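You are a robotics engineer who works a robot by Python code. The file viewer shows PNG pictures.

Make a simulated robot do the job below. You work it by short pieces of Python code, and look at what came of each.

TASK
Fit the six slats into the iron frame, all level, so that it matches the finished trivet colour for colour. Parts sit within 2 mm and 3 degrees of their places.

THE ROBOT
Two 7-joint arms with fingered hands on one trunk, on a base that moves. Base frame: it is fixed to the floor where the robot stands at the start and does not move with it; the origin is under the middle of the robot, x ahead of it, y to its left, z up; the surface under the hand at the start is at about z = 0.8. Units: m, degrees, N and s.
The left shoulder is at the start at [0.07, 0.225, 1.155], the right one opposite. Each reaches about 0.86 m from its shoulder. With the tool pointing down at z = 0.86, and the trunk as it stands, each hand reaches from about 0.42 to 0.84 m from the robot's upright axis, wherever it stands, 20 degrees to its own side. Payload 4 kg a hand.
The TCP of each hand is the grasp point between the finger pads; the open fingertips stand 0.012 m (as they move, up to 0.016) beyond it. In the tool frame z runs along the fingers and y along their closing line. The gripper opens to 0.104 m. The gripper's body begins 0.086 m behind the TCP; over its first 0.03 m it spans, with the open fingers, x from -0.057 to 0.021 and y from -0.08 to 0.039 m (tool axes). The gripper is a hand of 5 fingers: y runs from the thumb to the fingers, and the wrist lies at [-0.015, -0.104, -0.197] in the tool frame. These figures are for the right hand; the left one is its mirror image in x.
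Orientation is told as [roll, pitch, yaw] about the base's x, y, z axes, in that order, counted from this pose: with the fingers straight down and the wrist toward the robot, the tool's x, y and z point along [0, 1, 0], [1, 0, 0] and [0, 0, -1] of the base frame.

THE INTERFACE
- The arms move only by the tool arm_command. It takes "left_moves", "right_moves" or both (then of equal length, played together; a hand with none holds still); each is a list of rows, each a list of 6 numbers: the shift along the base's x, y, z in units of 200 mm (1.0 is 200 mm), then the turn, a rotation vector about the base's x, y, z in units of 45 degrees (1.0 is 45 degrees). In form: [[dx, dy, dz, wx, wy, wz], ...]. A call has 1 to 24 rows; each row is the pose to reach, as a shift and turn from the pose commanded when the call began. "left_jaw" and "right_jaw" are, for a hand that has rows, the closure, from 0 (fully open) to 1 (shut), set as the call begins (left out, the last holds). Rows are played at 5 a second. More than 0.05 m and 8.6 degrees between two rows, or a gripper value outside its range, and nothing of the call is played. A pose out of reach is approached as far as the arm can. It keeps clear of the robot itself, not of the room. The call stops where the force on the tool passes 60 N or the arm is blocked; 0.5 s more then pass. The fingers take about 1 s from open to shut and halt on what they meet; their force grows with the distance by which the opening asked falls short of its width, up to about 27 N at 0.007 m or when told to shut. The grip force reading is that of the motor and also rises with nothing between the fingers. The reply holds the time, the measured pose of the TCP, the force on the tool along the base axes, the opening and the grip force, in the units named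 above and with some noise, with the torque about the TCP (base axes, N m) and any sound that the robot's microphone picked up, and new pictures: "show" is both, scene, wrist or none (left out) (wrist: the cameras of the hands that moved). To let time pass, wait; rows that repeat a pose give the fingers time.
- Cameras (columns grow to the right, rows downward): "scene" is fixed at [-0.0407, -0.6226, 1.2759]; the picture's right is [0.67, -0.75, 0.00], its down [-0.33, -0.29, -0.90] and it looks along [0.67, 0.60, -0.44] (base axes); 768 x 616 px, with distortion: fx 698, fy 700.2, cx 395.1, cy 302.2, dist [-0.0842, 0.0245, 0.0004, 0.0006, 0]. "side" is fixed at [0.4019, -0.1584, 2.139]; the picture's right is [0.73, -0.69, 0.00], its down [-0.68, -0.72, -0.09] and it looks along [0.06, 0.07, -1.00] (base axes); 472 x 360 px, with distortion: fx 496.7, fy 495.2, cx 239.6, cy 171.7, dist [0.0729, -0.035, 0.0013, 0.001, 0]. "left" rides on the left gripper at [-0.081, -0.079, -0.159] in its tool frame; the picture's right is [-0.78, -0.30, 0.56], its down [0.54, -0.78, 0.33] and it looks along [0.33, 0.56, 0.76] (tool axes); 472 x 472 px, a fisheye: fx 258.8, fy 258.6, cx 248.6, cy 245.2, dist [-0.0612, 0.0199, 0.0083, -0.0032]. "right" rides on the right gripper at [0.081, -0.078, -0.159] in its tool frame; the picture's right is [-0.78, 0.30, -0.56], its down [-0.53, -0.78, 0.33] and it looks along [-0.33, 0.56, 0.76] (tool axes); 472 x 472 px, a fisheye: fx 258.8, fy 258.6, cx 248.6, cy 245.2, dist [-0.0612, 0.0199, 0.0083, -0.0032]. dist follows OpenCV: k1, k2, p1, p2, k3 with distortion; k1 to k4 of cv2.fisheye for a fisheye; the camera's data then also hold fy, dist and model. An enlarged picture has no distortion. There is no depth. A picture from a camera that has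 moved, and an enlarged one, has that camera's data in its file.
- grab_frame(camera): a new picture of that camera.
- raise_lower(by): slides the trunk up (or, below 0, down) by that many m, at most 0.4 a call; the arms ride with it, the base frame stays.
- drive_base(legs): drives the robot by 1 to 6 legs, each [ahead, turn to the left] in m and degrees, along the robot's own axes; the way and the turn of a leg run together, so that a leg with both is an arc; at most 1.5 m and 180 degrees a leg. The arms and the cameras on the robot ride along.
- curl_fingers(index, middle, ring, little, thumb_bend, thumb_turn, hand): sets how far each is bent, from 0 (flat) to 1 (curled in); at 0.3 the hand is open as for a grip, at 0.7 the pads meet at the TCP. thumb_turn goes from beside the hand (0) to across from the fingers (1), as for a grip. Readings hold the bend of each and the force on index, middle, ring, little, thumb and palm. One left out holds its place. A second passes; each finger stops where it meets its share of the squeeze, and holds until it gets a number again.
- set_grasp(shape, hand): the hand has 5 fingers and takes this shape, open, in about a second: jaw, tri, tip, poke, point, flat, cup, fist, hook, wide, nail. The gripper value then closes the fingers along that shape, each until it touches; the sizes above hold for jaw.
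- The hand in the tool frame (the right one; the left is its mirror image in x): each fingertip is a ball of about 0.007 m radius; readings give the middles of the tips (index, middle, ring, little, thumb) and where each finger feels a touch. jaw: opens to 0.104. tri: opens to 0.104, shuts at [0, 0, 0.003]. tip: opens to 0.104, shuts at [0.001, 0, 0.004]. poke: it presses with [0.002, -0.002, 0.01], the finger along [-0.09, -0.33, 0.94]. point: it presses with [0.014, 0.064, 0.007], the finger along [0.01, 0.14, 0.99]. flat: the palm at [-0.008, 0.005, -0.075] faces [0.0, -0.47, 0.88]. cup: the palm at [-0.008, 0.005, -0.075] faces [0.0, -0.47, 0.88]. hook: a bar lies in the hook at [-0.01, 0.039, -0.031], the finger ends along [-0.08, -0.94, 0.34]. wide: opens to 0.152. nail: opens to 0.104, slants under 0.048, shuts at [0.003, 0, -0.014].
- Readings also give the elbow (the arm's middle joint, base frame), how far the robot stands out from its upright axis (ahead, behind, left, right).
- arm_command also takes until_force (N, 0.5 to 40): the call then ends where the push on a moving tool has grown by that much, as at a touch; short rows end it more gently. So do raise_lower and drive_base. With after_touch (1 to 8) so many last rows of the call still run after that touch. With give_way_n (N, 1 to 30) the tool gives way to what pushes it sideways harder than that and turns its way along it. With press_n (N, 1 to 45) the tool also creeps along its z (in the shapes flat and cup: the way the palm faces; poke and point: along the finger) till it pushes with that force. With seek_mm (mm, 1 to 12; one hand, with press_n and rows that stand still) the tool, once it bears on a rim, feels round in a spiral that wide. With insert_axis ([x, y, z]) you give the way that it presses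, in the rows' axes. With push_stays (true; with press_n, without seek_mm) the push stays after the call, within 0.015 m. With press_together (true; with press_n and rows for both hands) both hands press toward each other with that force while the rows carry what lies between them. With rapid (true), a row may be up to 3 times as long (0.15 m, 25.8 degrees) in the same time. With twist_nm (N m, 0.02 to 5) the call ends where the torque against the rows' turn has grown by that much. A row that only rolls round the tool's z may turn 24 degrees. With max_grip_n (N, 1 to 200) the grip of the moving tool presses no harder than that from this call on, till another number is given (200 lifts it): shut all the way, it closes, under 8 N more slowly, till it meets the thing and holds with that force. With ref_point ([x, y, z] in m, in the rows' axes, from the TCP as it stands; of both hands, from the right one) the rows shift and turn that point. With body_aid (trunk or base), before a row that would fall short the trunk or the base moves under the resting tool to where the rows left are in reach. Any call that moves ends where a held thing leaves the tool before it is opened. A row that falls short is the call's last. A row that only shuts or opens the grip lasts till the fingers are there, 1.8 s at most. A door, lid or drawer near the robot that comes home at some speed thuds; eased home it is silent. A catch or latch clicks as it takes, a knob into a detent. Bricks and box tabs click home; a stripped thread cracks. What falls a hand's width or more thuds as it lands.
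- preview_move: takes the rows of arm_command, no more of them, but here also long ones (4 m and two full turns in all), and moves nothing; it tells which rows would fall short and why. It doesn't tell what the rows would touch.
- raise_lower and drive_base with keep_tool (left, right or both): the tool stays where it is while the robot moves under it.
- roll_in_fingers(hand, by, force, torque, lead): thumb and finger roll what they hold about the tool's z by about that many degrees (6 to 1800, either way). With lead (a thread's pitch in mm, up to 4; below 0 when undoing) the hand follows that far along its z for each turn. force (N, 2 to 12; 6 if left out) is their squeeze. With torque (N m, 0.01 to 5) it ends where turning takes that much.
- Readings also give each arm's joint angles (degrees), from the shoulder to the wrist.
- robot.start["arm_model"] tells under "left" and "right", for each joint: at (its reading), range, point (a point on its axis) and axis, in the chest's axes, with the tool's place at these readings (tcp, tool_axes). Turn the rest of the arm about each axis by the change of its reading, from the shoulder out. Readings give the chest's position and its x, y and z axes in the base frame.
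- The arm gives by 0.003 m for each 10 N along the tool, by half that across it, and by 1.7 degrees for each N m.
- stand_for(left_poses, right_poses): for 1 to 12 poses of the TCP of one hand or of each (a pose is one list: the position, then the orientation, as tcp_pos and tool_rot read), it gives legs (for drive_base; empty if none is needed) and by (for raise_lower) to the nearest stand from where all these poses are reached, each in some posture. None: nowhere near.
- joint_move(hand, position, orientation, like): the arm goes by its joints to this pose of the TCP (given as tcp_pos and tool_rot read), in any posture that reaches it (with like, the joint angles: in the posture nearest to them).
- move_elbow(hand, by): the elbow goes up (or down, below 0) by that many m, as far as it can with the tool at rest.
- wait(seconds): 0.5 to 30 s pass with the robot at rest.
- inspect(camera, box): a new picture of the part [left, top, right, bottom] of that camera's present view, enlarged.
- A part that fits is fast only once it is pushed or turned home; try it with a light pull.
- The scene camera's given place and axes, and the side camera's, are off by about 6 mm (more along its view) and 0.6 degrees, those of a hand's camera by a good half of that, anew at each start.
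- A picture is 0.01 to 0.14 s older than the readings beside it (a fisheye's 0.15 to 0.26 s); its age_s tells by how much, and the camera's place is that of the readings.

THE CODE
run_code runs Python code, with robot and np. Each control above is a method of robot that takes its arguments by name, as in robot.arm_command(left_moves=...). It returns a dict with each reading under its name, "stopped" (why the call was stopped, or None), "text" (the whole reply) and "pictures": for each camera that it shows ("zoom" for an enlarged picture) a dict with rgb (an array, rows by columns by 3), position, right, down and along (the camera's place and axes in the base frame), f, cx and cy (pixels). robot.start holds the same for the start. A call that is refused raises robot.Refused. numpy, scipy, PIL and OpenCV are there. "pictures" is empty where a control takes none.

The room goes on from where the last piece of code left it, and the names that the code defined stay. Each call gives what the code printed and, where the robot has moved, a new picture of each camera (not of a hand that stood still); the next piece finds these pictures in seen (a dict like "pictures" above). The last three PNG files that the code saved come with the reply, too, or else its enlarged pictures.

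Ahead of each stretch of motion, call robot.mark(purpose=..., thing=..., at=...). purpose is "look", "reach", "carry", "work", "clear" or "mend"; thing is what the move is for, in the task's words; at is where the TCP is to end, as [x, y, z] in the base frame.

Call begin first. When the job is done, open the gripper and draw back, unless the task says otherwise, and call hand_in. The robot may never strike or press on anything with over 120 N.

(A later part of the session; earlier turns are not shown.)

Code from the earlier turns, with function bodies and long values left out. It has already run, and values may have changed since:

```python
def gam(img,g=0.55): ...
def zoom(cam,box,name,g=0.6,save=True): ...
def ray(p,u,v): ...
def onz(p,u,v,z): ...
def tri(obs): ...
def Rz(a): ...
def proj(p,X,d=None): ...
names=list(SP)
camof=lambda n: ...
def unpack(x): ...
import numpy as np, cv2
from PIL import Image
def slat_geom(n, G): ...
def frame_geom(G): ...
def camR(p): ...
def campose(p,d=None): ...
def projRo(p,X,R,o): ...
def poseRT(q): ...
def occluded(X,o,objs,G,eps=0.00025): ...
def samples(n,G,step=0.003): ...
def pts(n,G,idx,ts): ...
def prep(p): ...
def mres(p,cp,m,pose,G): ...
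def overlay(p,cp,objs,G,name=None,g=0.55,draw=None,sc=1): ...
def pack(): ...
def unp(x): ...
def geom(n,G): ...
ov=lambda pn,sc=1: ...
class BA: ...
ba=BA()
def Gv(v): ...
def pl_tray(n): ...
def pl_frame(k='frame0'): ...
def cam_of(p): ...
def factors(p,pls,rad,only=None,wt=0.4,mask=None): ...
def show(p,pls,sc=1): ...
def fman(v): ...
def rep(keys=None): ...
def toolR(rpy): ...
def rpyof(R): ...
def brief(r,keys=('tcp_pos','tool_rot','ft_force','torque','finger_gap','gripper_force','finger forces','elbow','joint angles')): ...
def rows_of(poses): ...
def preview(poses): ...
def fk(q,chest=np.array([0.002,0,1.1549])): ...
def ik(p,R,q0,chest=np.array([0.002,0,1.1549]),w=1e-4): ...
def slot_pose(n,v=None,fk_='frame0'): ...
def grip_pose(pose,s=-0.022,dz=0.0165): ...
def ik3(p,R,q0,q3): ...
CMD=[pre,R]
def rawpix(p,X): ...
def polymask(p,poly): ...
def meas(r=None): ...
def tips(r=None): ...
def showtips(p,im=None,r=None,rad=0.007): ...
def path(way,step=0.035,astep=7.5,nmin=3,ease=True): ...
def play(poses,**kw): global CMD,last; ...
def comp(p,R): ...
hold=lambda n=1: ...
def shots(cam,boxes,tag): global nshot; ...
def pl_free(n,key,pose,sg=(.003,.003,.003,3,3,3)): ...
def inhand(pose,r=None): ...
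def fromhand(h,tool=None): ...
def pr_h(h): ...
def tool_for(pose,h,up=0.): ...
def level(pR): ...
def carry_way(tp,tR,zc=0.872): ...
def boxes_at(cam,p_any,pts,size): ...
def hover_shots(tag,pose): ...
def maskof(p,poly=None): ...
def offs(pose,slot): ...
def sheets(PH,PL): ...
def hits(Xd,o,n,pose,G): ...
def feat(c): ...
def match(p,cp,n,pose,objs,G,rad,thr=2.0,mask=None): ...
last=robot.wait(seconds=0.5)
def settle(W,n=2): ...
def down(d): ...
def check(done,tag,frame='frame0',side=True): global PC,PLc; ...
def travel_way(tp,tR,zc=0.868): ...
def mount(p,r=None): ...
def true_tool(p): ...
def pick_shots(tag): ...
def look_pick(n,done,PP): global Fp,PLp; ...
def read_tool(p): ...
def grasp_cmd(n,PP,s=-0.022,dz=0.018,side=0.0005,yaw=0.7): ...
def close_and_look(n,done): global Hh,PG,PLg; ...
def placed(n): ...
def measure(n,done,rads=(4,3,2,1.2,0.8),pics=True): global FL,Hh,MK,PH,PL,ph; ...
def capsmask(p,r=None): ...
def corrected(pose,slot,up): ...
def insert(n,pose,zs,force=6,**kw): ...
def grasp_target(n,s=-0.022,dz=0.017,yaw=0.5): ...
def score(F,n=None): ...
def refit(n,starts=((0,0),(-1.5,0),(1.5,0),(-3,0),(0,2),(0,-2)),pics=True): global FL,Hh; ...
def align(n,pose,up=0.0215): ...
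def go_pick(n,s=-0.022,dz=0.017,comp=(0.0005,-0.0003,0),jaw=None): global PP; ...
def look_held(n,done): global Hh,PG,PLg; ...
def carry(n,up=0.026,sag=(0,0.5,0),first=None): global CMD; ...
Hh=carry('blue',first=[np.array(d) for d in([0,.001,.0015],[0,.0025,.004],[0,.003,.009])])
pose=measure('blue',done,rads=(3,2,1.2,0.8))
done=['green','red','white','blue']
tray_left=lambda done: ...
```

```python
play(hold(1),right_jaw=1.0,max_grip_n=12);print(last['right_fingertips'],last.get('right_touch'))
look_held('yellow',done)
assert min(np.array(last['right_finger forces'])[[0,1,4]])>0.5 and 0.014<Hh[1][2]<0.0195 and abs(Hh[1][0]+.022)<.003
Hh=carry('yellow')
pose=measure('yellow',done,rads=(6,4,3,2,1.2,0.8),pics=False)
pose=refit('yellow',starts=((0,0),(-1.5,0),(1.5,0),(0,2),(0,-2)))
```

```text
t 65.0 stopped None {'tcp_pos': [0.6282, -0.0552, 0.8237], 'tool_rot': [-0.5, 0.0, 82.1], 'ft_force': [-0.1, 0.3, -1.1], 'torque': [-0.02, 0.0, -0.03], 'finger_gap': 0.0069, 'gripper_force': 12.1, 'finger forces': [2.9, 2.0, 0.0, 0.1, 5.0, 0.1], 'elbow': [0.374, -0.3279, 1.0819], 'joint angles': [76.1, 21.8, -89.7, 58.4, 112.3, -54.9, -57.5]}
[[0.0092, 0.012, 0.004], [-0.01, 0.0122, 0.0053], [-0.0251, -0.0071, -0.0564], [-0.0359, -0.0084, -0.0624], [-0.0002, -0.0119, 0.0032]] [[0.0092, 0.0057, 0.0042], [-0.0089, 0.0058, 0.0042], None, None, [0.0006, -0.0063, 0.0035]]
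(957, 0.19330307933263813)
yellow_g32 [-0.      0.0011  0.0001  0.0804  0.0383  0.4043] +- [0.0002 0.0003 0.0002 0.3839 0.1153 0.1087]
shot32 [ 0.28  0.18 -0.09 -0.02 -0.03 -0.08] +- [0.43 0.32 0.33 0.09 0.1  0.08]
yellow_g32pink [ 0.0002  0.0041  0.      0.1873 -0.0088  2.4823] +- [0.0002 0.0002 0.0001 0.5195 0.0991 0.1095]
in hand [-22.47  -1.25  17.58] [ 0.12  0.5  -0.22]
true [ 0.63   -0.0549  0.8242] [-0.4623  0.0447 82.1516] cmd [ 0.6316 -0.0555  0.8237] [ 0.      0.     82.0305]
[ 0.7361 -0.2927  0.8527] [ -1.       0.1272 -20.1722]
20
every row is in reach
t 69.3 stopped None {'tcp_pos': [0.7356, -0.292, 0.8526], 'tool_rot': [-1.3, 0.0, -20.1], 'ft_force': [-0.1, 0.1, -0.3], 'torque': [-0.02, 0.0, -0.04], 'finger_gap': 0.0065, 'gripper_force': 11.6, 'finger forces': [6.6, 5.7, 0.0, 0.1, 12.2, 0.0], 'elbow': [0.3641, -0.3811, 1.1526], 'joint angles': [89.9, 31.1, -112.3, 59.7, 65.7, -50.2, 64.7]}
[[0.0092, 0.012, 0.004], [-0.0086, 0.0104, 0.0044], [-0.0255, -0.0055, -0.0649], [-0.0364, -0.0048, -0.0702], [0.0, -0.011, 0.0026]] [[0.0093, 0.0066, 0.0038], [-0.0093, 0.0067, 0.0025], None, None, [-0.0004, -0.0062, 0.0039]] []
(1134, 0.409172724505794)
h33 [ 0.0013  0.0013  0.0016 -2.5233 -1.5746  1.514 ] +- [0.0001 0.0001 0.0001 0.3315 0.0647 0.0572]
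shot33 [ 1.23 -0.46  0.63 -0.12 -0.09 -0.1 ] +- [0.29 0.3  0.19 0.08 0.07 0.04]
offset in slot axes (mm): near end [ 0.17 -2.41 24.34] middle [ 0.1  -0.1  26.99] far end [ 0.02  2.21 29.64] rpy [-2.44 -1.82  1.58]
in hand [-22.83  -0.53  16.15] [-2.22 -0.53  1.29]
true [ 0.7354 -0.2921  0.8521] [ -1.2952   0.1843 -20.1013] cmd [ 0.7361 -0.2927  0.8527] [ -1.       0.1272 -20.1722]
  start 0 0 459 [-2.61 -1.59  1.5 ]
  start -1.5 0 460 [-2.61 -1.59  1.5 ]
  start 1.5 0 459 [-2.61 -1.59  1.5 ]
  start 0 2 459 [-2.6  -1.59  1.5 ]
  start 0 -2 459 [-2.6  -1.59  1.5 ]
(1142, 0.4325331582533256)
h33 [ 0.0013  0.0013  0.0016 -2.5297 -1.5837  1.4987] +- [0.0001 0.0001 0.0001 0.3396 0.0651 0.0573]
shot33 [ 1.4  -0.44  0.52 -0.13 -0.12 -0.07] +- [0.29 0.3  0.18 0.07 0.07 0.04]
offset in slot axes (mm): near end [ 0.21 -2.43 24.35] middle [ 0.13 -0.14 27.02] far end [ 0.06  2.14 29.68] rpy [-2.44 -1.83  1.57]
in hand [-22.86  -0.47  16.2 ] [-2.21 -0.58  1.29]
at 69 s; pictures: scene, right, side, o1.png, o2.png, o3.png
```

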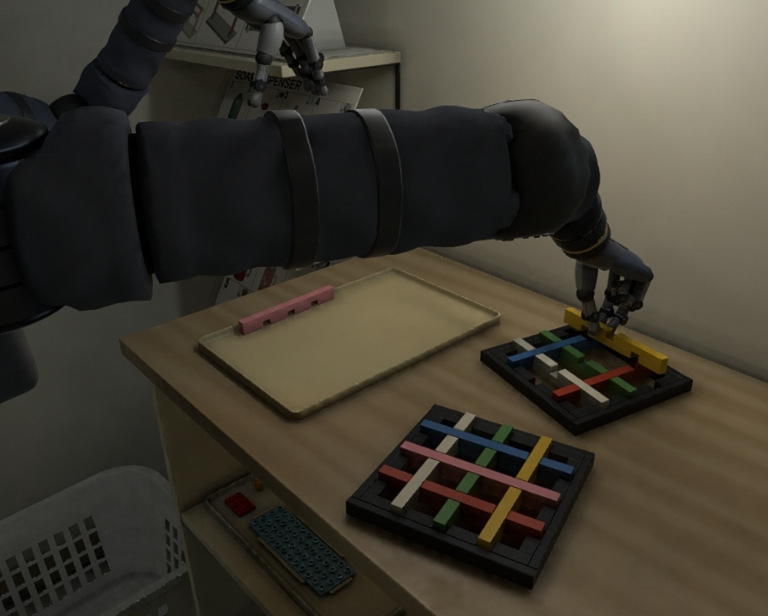

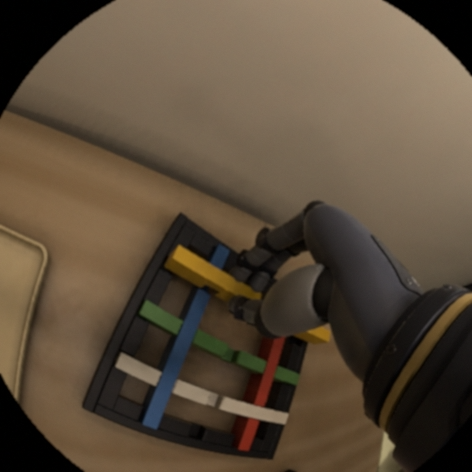

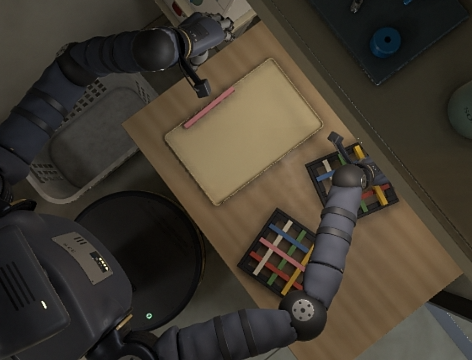

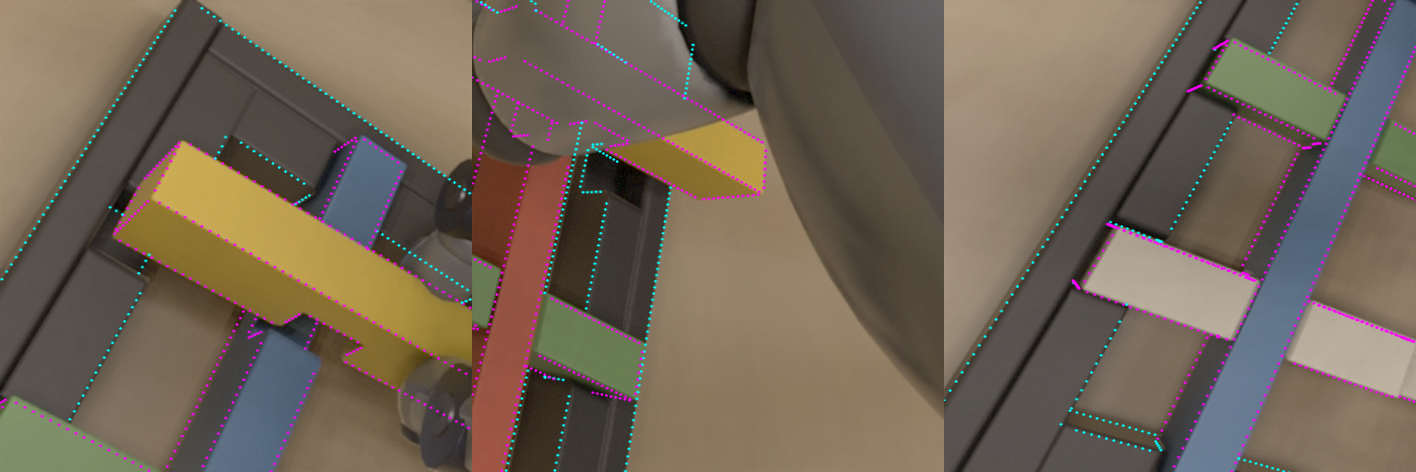

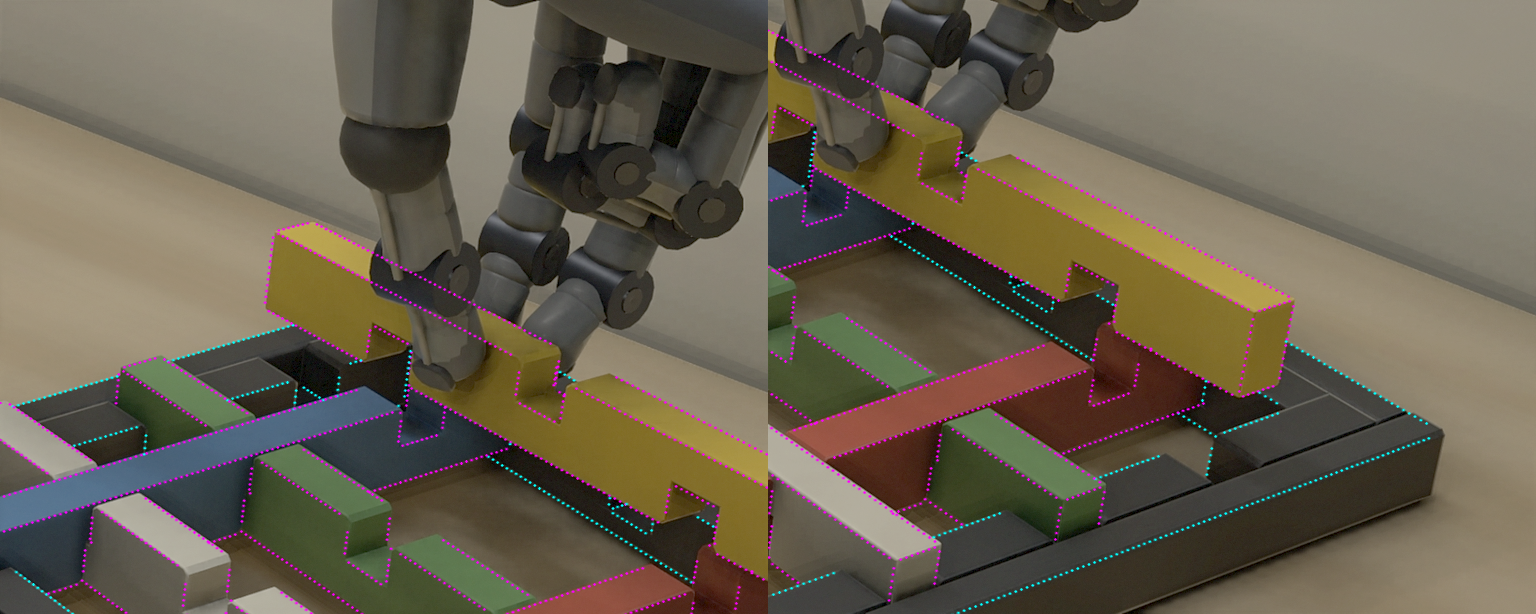

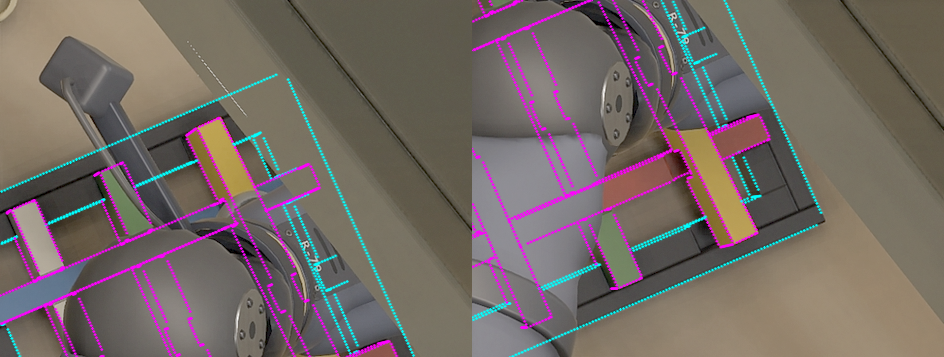

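```python
align('yellow',pose,up=0.022)
pose=measure('yellow',done,rads=(3,2,1.2,0.8))
```

```text
[ 0.736  -0.2931  0.8484] [  0.8857  -2.2708 -21.7376]
t 70.3 stopped None {'tcp_pos': [0.7347, -0.2917, 0.8497], 'tool_rot': [0.5, -2.1, -21.6], 'ft_force': [-0.4, 0.2, -0.1], 'torque': [0.05, 0.0, 0.0], 'finger_gap': 0.006, 'gripper_force': 12.5, 'finger forces': [6.6, 5.4, 0.1, 0.0, 11.9, 0.1], 'elbow': [0.3593, -0.3889, 1.1485], 'joint angles': [89.2, 32.3, -113.4, 62.1, 61.5, -48.0, 71.3]}
[[0.0092, 0.012, 0.004], [-0.0086, 0.0104, 0.0044], [-0.0255, -0.0043, -0.0657], [-0.0371, -0.0049, -0.0709], [0.0, -0.011, 0.0026]]
(1123, 0.4039389068879118)
h34 [ 0.0003  0.0001 -0.0005 -0.2091  0.036  -0.7791] +- [0.0001 0.0001 0.0001 0.298  0.0652 0.0517]
shot34 [ 0.78 -0.39  0.02 -0.05 -0.03  0.07] +- [0.29 0.32 0.18 0.08 0.07 0.04]
offset in slot axes (mm): near end [ 0.18  0.36 21.81] middle [ 0.17 -0.51 21.86] far end [ 0.17 -1.37 21.92] rpy [-0.29 -0.04 -0.59]
in hand [-22.86  -0.71  17.16] [-2.38 -0.62  0.58]
true [ 0.7349 -0.2925  0.8488] [  0.6007  -2.0775 -21.5618] cmd [ 0.736  -0.2931  0.8484] [  0.8857  -2.2708 -21.7376]
at 70 s; pictures: scene, right, side, o1.png, o2.png, o3.png
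```

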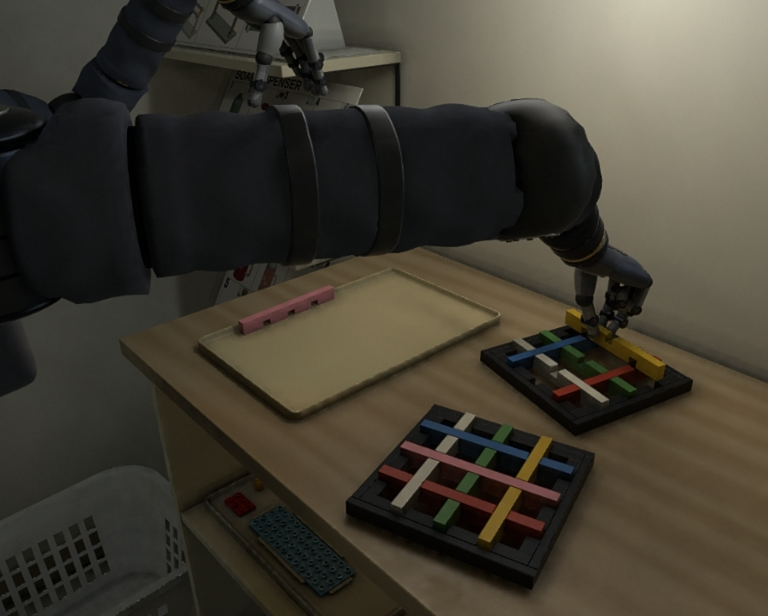

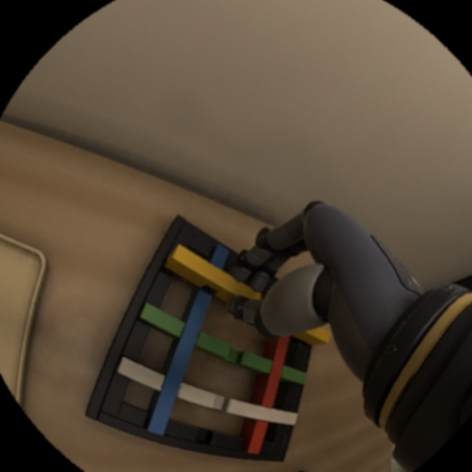

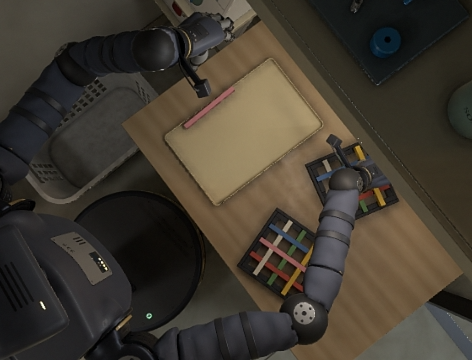

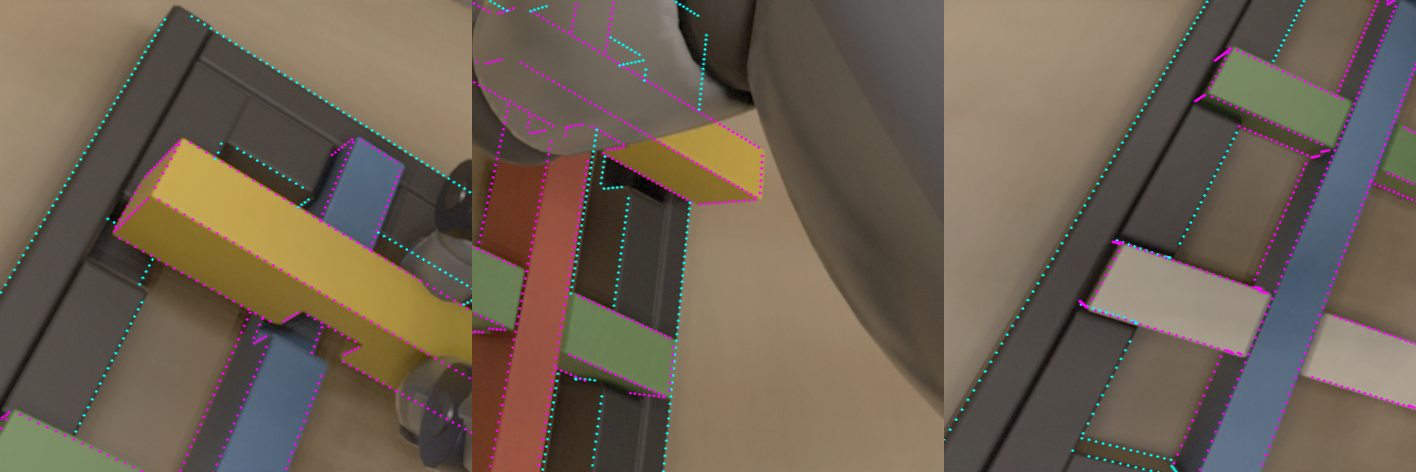

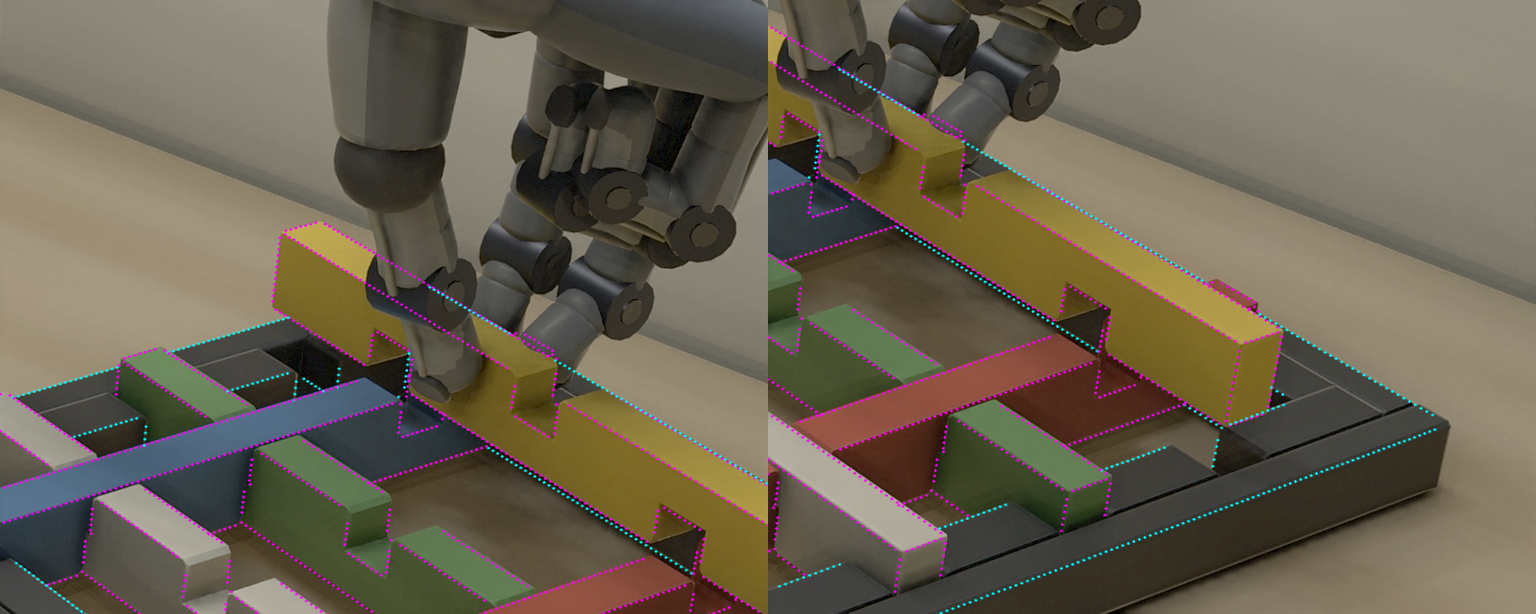

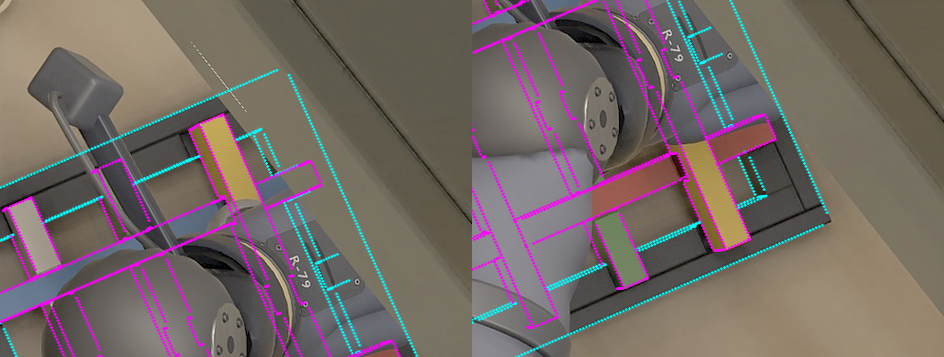

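```python
insert('yellow',pose,[0.020,0.0165,0.013,0.010,0.007,0.004,0.0015,0.0003,0.0003],force=5)
pose=measure('yellow',done,rads=(2,1.2,0.8))
```

```text
t 72.3 stopped None {'tcp_pos': [0.7349, -0.293, 0.8276], 'tool_rot': [0.9, -2.7, -21.0], 'ft_force': [0.5, 0.2, -0.9], 'torque': [-0.04, -0.02, 0.03], 'finger_gap': 0.0059, 'gripper_force': 11.8, 'finger forces': [6.6, 5.6, 0.0, 0.0, 12.1, 0.0], 'elbow': [0.3587, -0.3866, 1.141], 'joint angles': [86.7, 31.9, -113.3, 60.9, 58.9, -45.7, 72.9]}
[[0.0092, 0.012, 0.004], [-0.0086, 0.0104, 0.0044], [-0.0255, -0.0043, -0.0657], [-0.0371, -0.0049, -0.0709], [0.0, -0.011, 0.0026]] [[0.0085, 0.0054, 0.0043], [-0.0091, 0.0055, 0.0034], None, None, [0.0002, -0.0059, 0.0027]] []
(918, 0.5405908682287676)
h35 [ 0.0007 -0.0006  0.0009  0.0358 -0.0973 -0.1336] +- [0.0001 0.0001 0.0001 0.3833 0.0865 0.0671]
shot35 [ 0.8   0.17 -1.13 -0.    0.   -0.09] +- [0.3  0.31 0.17 0.08 0.08 0.04]
offset in slot axes (mm): near end [0.41 0.45 0.62] middle [0.41 0.15 0.51] far end [ 0.41 -0.15  0.41] rpy [ 0.41  0.07 -0.21]
in hand [-23.16  -0.75  17.52] [-2.31 -0.67  0.38]
true [ 0.7351 -0.2926  0.8278] [  0.7608  -2.7144 -20.9824] cmd [ 0.7362 -0.293   0.8269] [  0.9266  -2.5645 -21.1463]
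at 72 s; pictures: scene, right, side, o1.png, o2.png, o3.png
```

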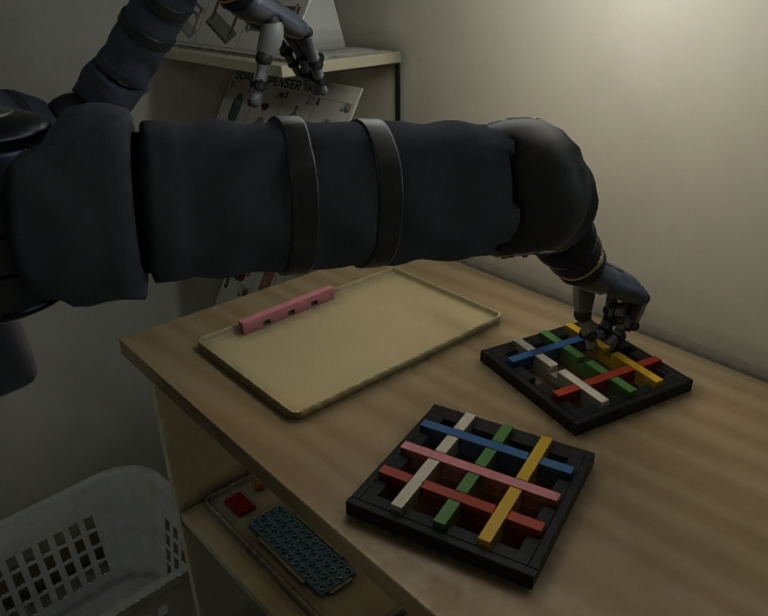

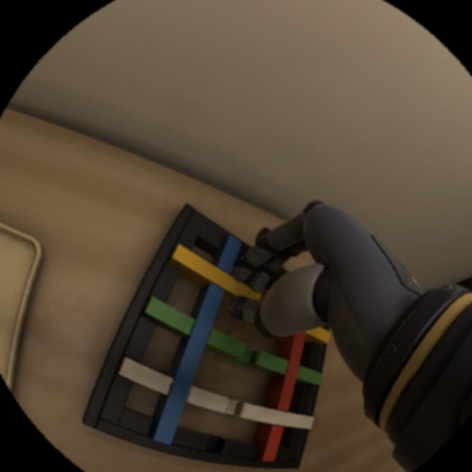

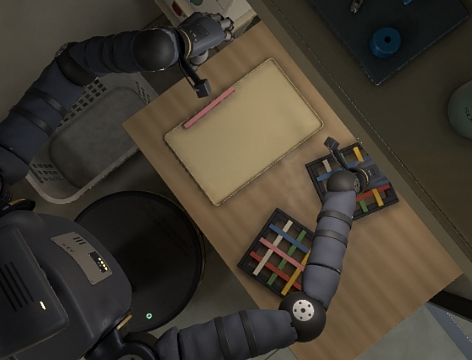

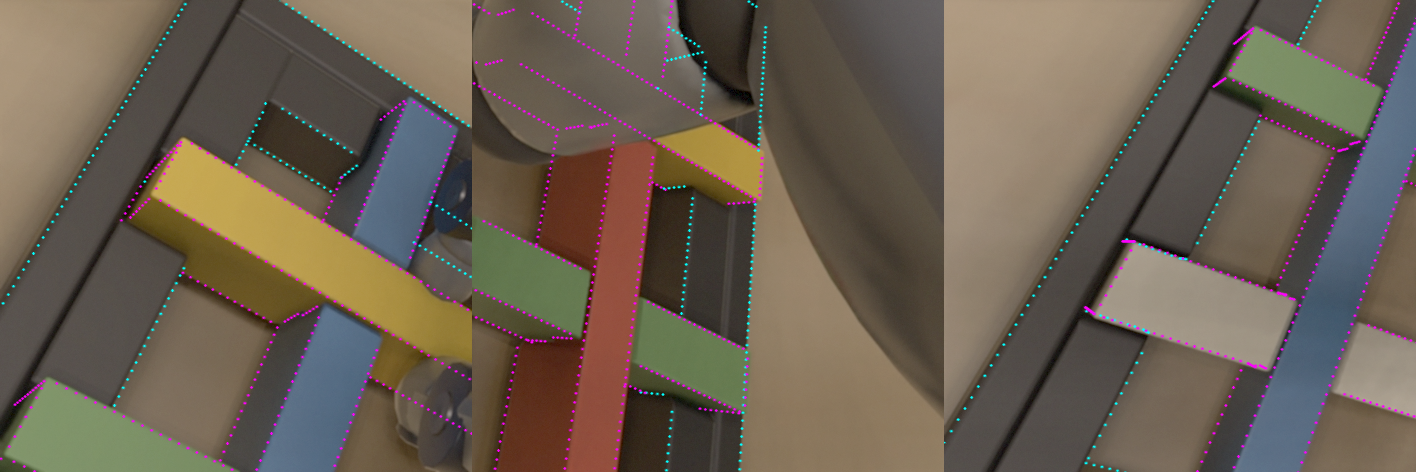

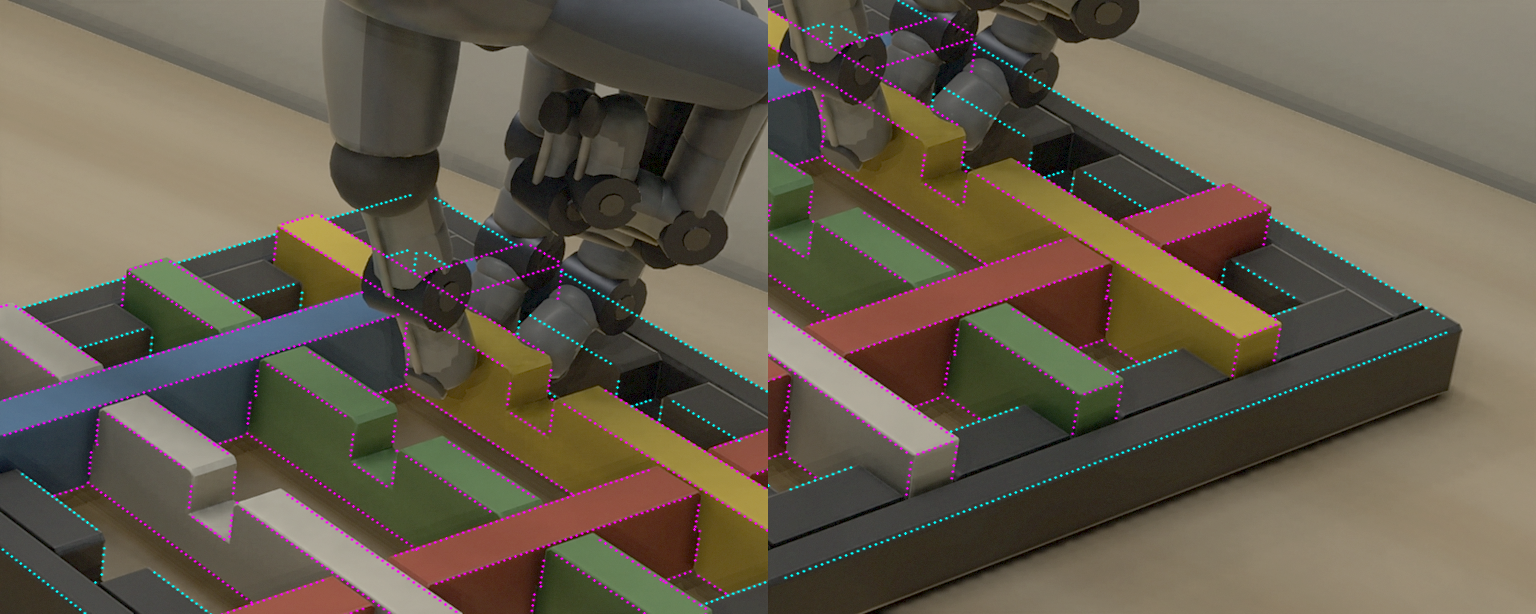

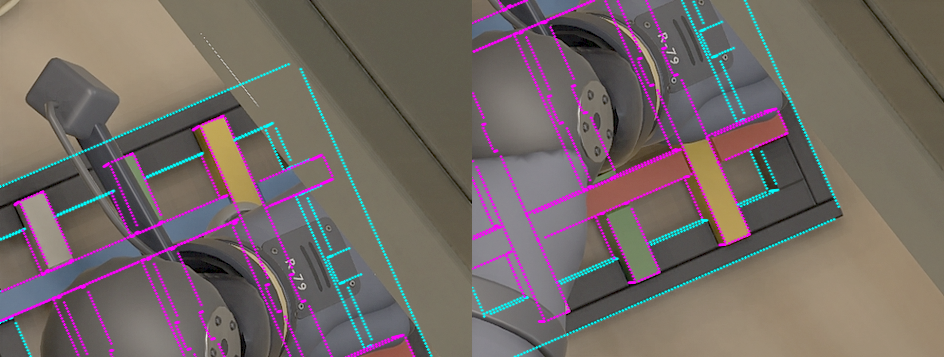

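```python
PK=shots('scene',[[228,262,356,364],[190,290,318,392]],'pk2s')+shots('side',[[172,75,251,135]],'pk2t')+shots('left',[[330,280,410,395]],'pk2l')
ba.var('tray_pink2',ba.v['tray_pink']+[0.0006,0.0041,2.48],[.01,.01,3])
pl2=('pink',['tray_pink2','zt'],lambda v:(Rz(v['tray_pink2'][2]),np.r_[v['tray_pink2'][:2],v['zt']]))
for rad in(3,1.5,0.8):
    F=sum([factors(p,[pl2],rad) for p in PK],[]);q=ba.solve(F,free=['tray_pink2',PK[3]['shot']],it=4,c=3 if rad>2 else 1)
print(q,ba.v['tray_pink2'],ba.v['tray_pink']);ba.v['tray_pink']=ba.v['tray_pink2'].copy()
Image.fromarray(np.hstack([show(p,[pl2]) for p in PK[:2]])).save('o1.png');Image.fromarray(show(PK[2],[pl2],sc=2)).save('o2.png');Image.fromarray(show(PK[3],[pl2],sc=2)).save('o3.png')
```

```text
(1080, 0.34806764804418167) [ 0.5499  0.1102 -3.7822] [ 0.5493  0.1063 -6.3029]
at 72 s; pictures: o1.png, o2.png, o3.png
```

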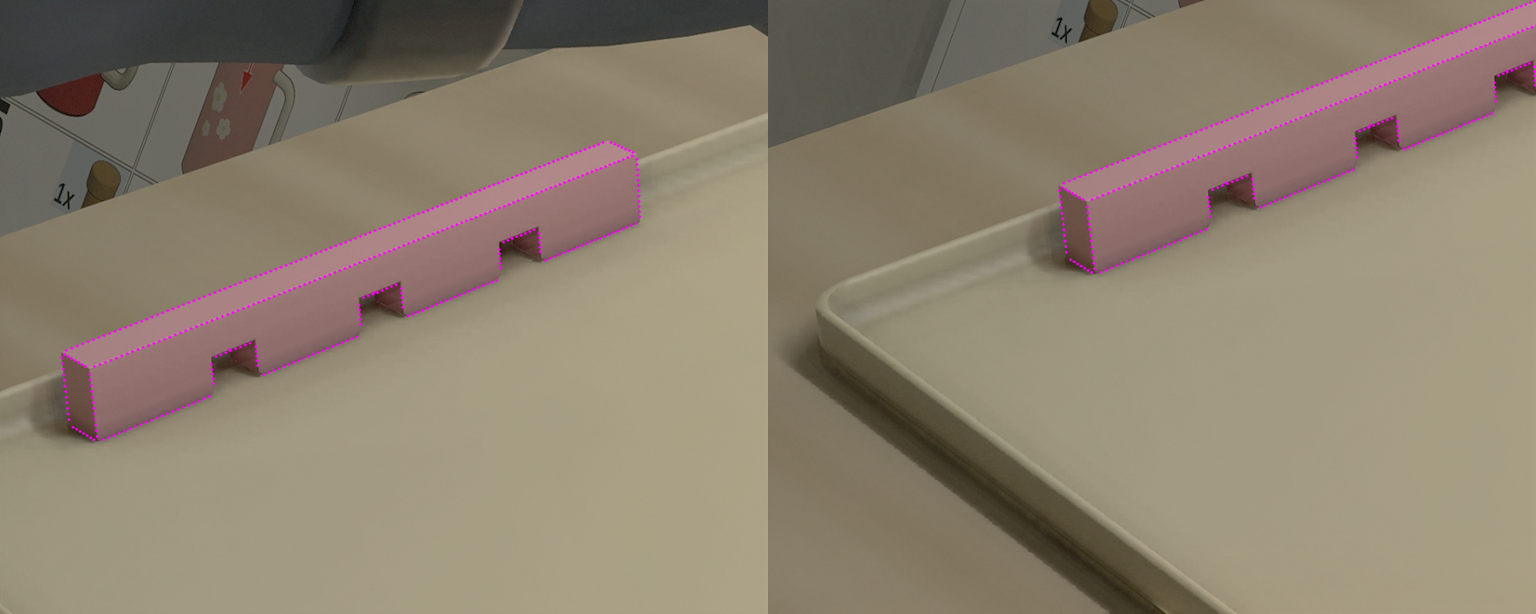

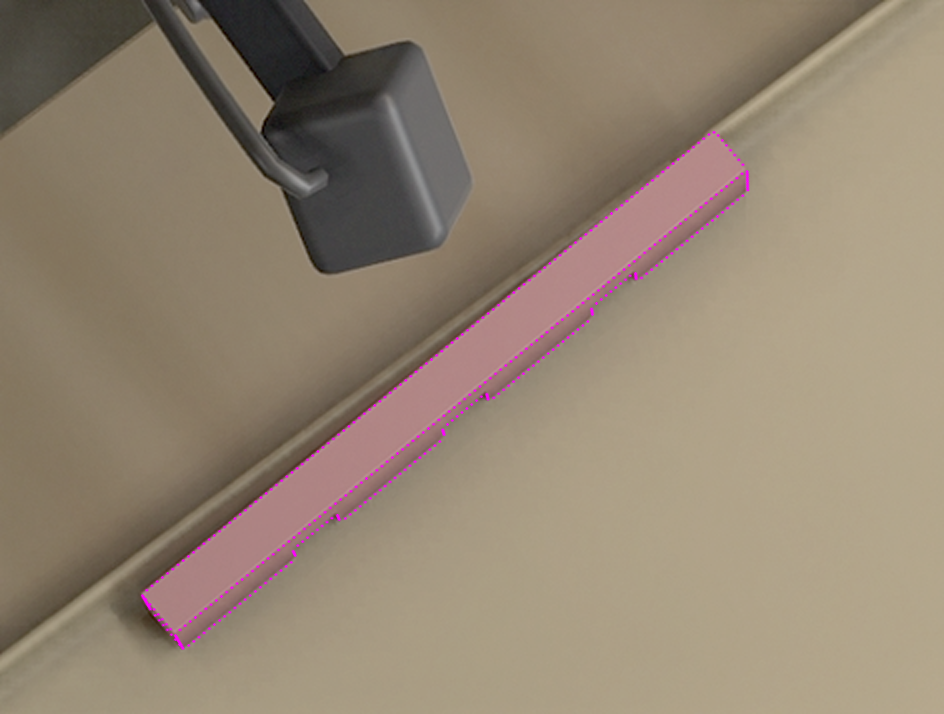

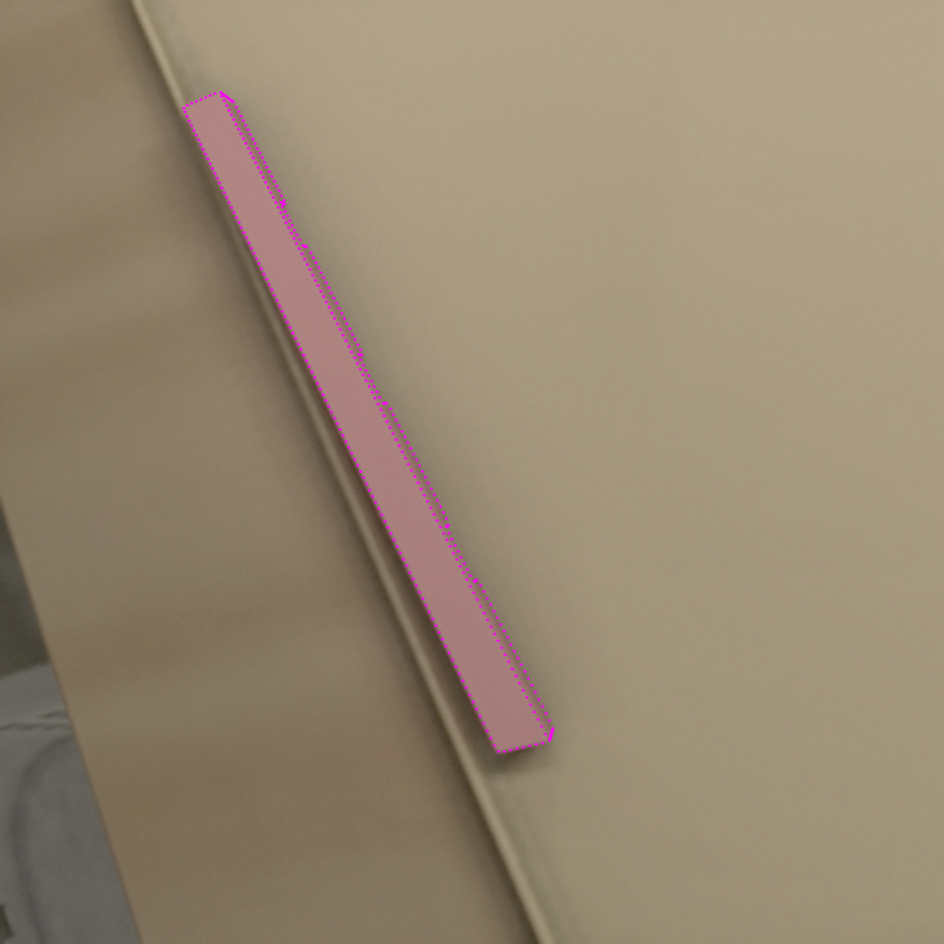

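```python
def cray(p,u,v):
    R,o=cam_of(p)[1](ba.v);d=R@np.array([(u-p['cx'])/p['f'],(v-p['cy'])/p['f'],1]);return o,d/np.linalg.norm(d)
def conz(p,u,v,z): o,d=cray(p,u,v);return o+d*(z-o[2])/d[2]
R,t=pl_tray('pink')[2](ba.v)
# rim top (middle of its bright crest) in the scene and left pictures
for z in(0.811,0.813,0.815,0.817,0.819):
    a=[R.T@(conz(PK[0],760,119,z)-t),R.T@(conz(PK[1],150,254,z)-t)];b=[R.T@(conz(PK[3],72,10,z)-t),R.T@(conz(PK[3],265,455,z)-t)]
    f=lambda a:np.interp(-0.022,[a[1][0],a[0][0]],[a[1][1],a[0][1]])*1000
    print(z,'scene',round(f(a),1),'left',round(f(b),1))
print(t)
```

```text
0.811 scene 21.0 left 13.2
0.813 scene 17.5 left 12.9
0.815 scene 14.0 left 12.6
0.817 scene 10.5 left 12.3
0.819 scene 7.0 left 11.9
[0.5499 0.1102 0.8067]
at 72 s; pictures: none, as the robot has not moved
```

```python
robot.mark(purpose='clear',thing='yellow slat',at=(CMD[0]+[0,0,0.04]).tolist())
play(hold(1),right_jaw=0.82);print(last['right_fingertips'],last.get('right_touch'))
assert max(last['right_finger forces'])<2.0
done=['green','red','white','blue','yellow']
y0=-0.0012
go_pick('pink',s=-0.022,dz=0.0195,comp=(0.001,-0.0003,0))
check(done,'c5')
Image.fromarray(np.hstack([show(PC[0],PLc),show(PC[2],PLc)])).save('o2.png')
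Sx=shots('scene',[[228,262,356,364]],'p_at');Image.fromarray(showtips(Sx[0],show(Sx[0],tray_left(done)))).save('o3.png')
```

```text
t 73.8 stopped None {'tcp_pos': [0.7348, -0.2934, 0.8278], 'tool_rot': [0.8, -2.7, -21.1], 'ft_force': [0.0, 0.8, -0.8], 'torque': [-0.04, -0.01, 0.01], 'finger_gap': 0.0167, 'gripper_force': 0.0, 'finger forces': [0.0, 0.0, 0.0, 0.0, 0.0, 0.0], 'elbow': [0.3587, -0.3866, 1.141], 'joint angles': [86.8, 31.9, -113.4, 61.0, 58.9, -45.7, 72.9]}
[[0.0089, 0.0168, 0.0039], [-0.009, 0.0157, 0.0038], [-0.0249, -0.007, -0.0579], [-0.0369, -0.0075, -0.0629], [-0.0004, -0.0174, 0.004]] None
[0.5291 0.1125 0.8262] [ 0.      0.     86.7178]
22
every row is in reach
t 78.7 stopped None {'tcp_pos': [0.5299, 0.1122, 0.8275], 'tool_rot': [-0.4, 0.0, 86.8], 'ft_force': [0.3, 0.1, -0.1], 'torque': [-0.01, -0.01, 0.01], 'finger_gap': 0.0167, 'gripper_force': 0.1, 'finger forces': [0.0, 0.1, 0.0, 0.1, 0.0, 0.0], 'elbow': [0.3937, -0.254, 1.1069], 'joint angles': [81.0, 8.8, -101.7, 72.8, 104.0, -41.4, -31.8]}
[[0.0089, 0.0168, 0.0039], [-0.009, 0.0157, 0.0038], [-0.0255, -0.0073, -0.0559], [-0.0356, -0.0077, -0.062], [-0.0004, -0.0174, 0.004]] None
(330, 0.542308088391452)
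shot37 [ 0.45 -0.1  -0.72 -0.06  0.11 -0.07] +- [0.42 0.38 0.3  0.11 0.11 0.07]
true [0.529  0.1124 0.8263] [-0.3906 -0.0035 86.8299] meas [0.5299 0.1122 0.8275] cmd [0.5291 0.1125 0.8262] [ 0.      0.     86.7178]
in hand [-20.88  -1.04  19.73] [-0.01  0.39 -0.61]
(5244, 0.2683491795868553) frame moved [ 0.0509 -0.0212  0.     -0.0966]
green offset in slot axes (mm): near end [ 0.24 -0.13  0.48] middle [ 0.24 -0.04  0.47] far end [0.24 0.05 0.46] rpy [0.17 0.01 0.06]
red offset in slot axes (mm): near end [-0.16 -0.32  0.4 ] middle [-0.16 -0.15  0.49] far end [-0.16  0.01  0.58] rpy [ 0.47 -0.06  0.11]
white offset in slot axes (mm): near end [ 0.25 -0.47  0.45] middle [ 0.25 -0.05  0.39] far end [0.25 0.37 0.33] rpy [0.41 0.04 0.29]
blue offset in slot axes (mm): near end [-0.23 -0.29  0.31] middle [-0.23 -0.06  0.4 ] far end [-0.23  0.17  0.49] rpy [ 0.78 -0.06  0.16]
yellow offset in slot axes (mm): near end [ 0.54 -0.06  0.52] middle [ 0.54 -0.14  0.53] far end [ 0.54 -0.23  0.54] rpy [ 0.27 -0.01 -0.06]
at 79 s; pictures: scene, right, side, o1.png, o2.png, o3.png
```

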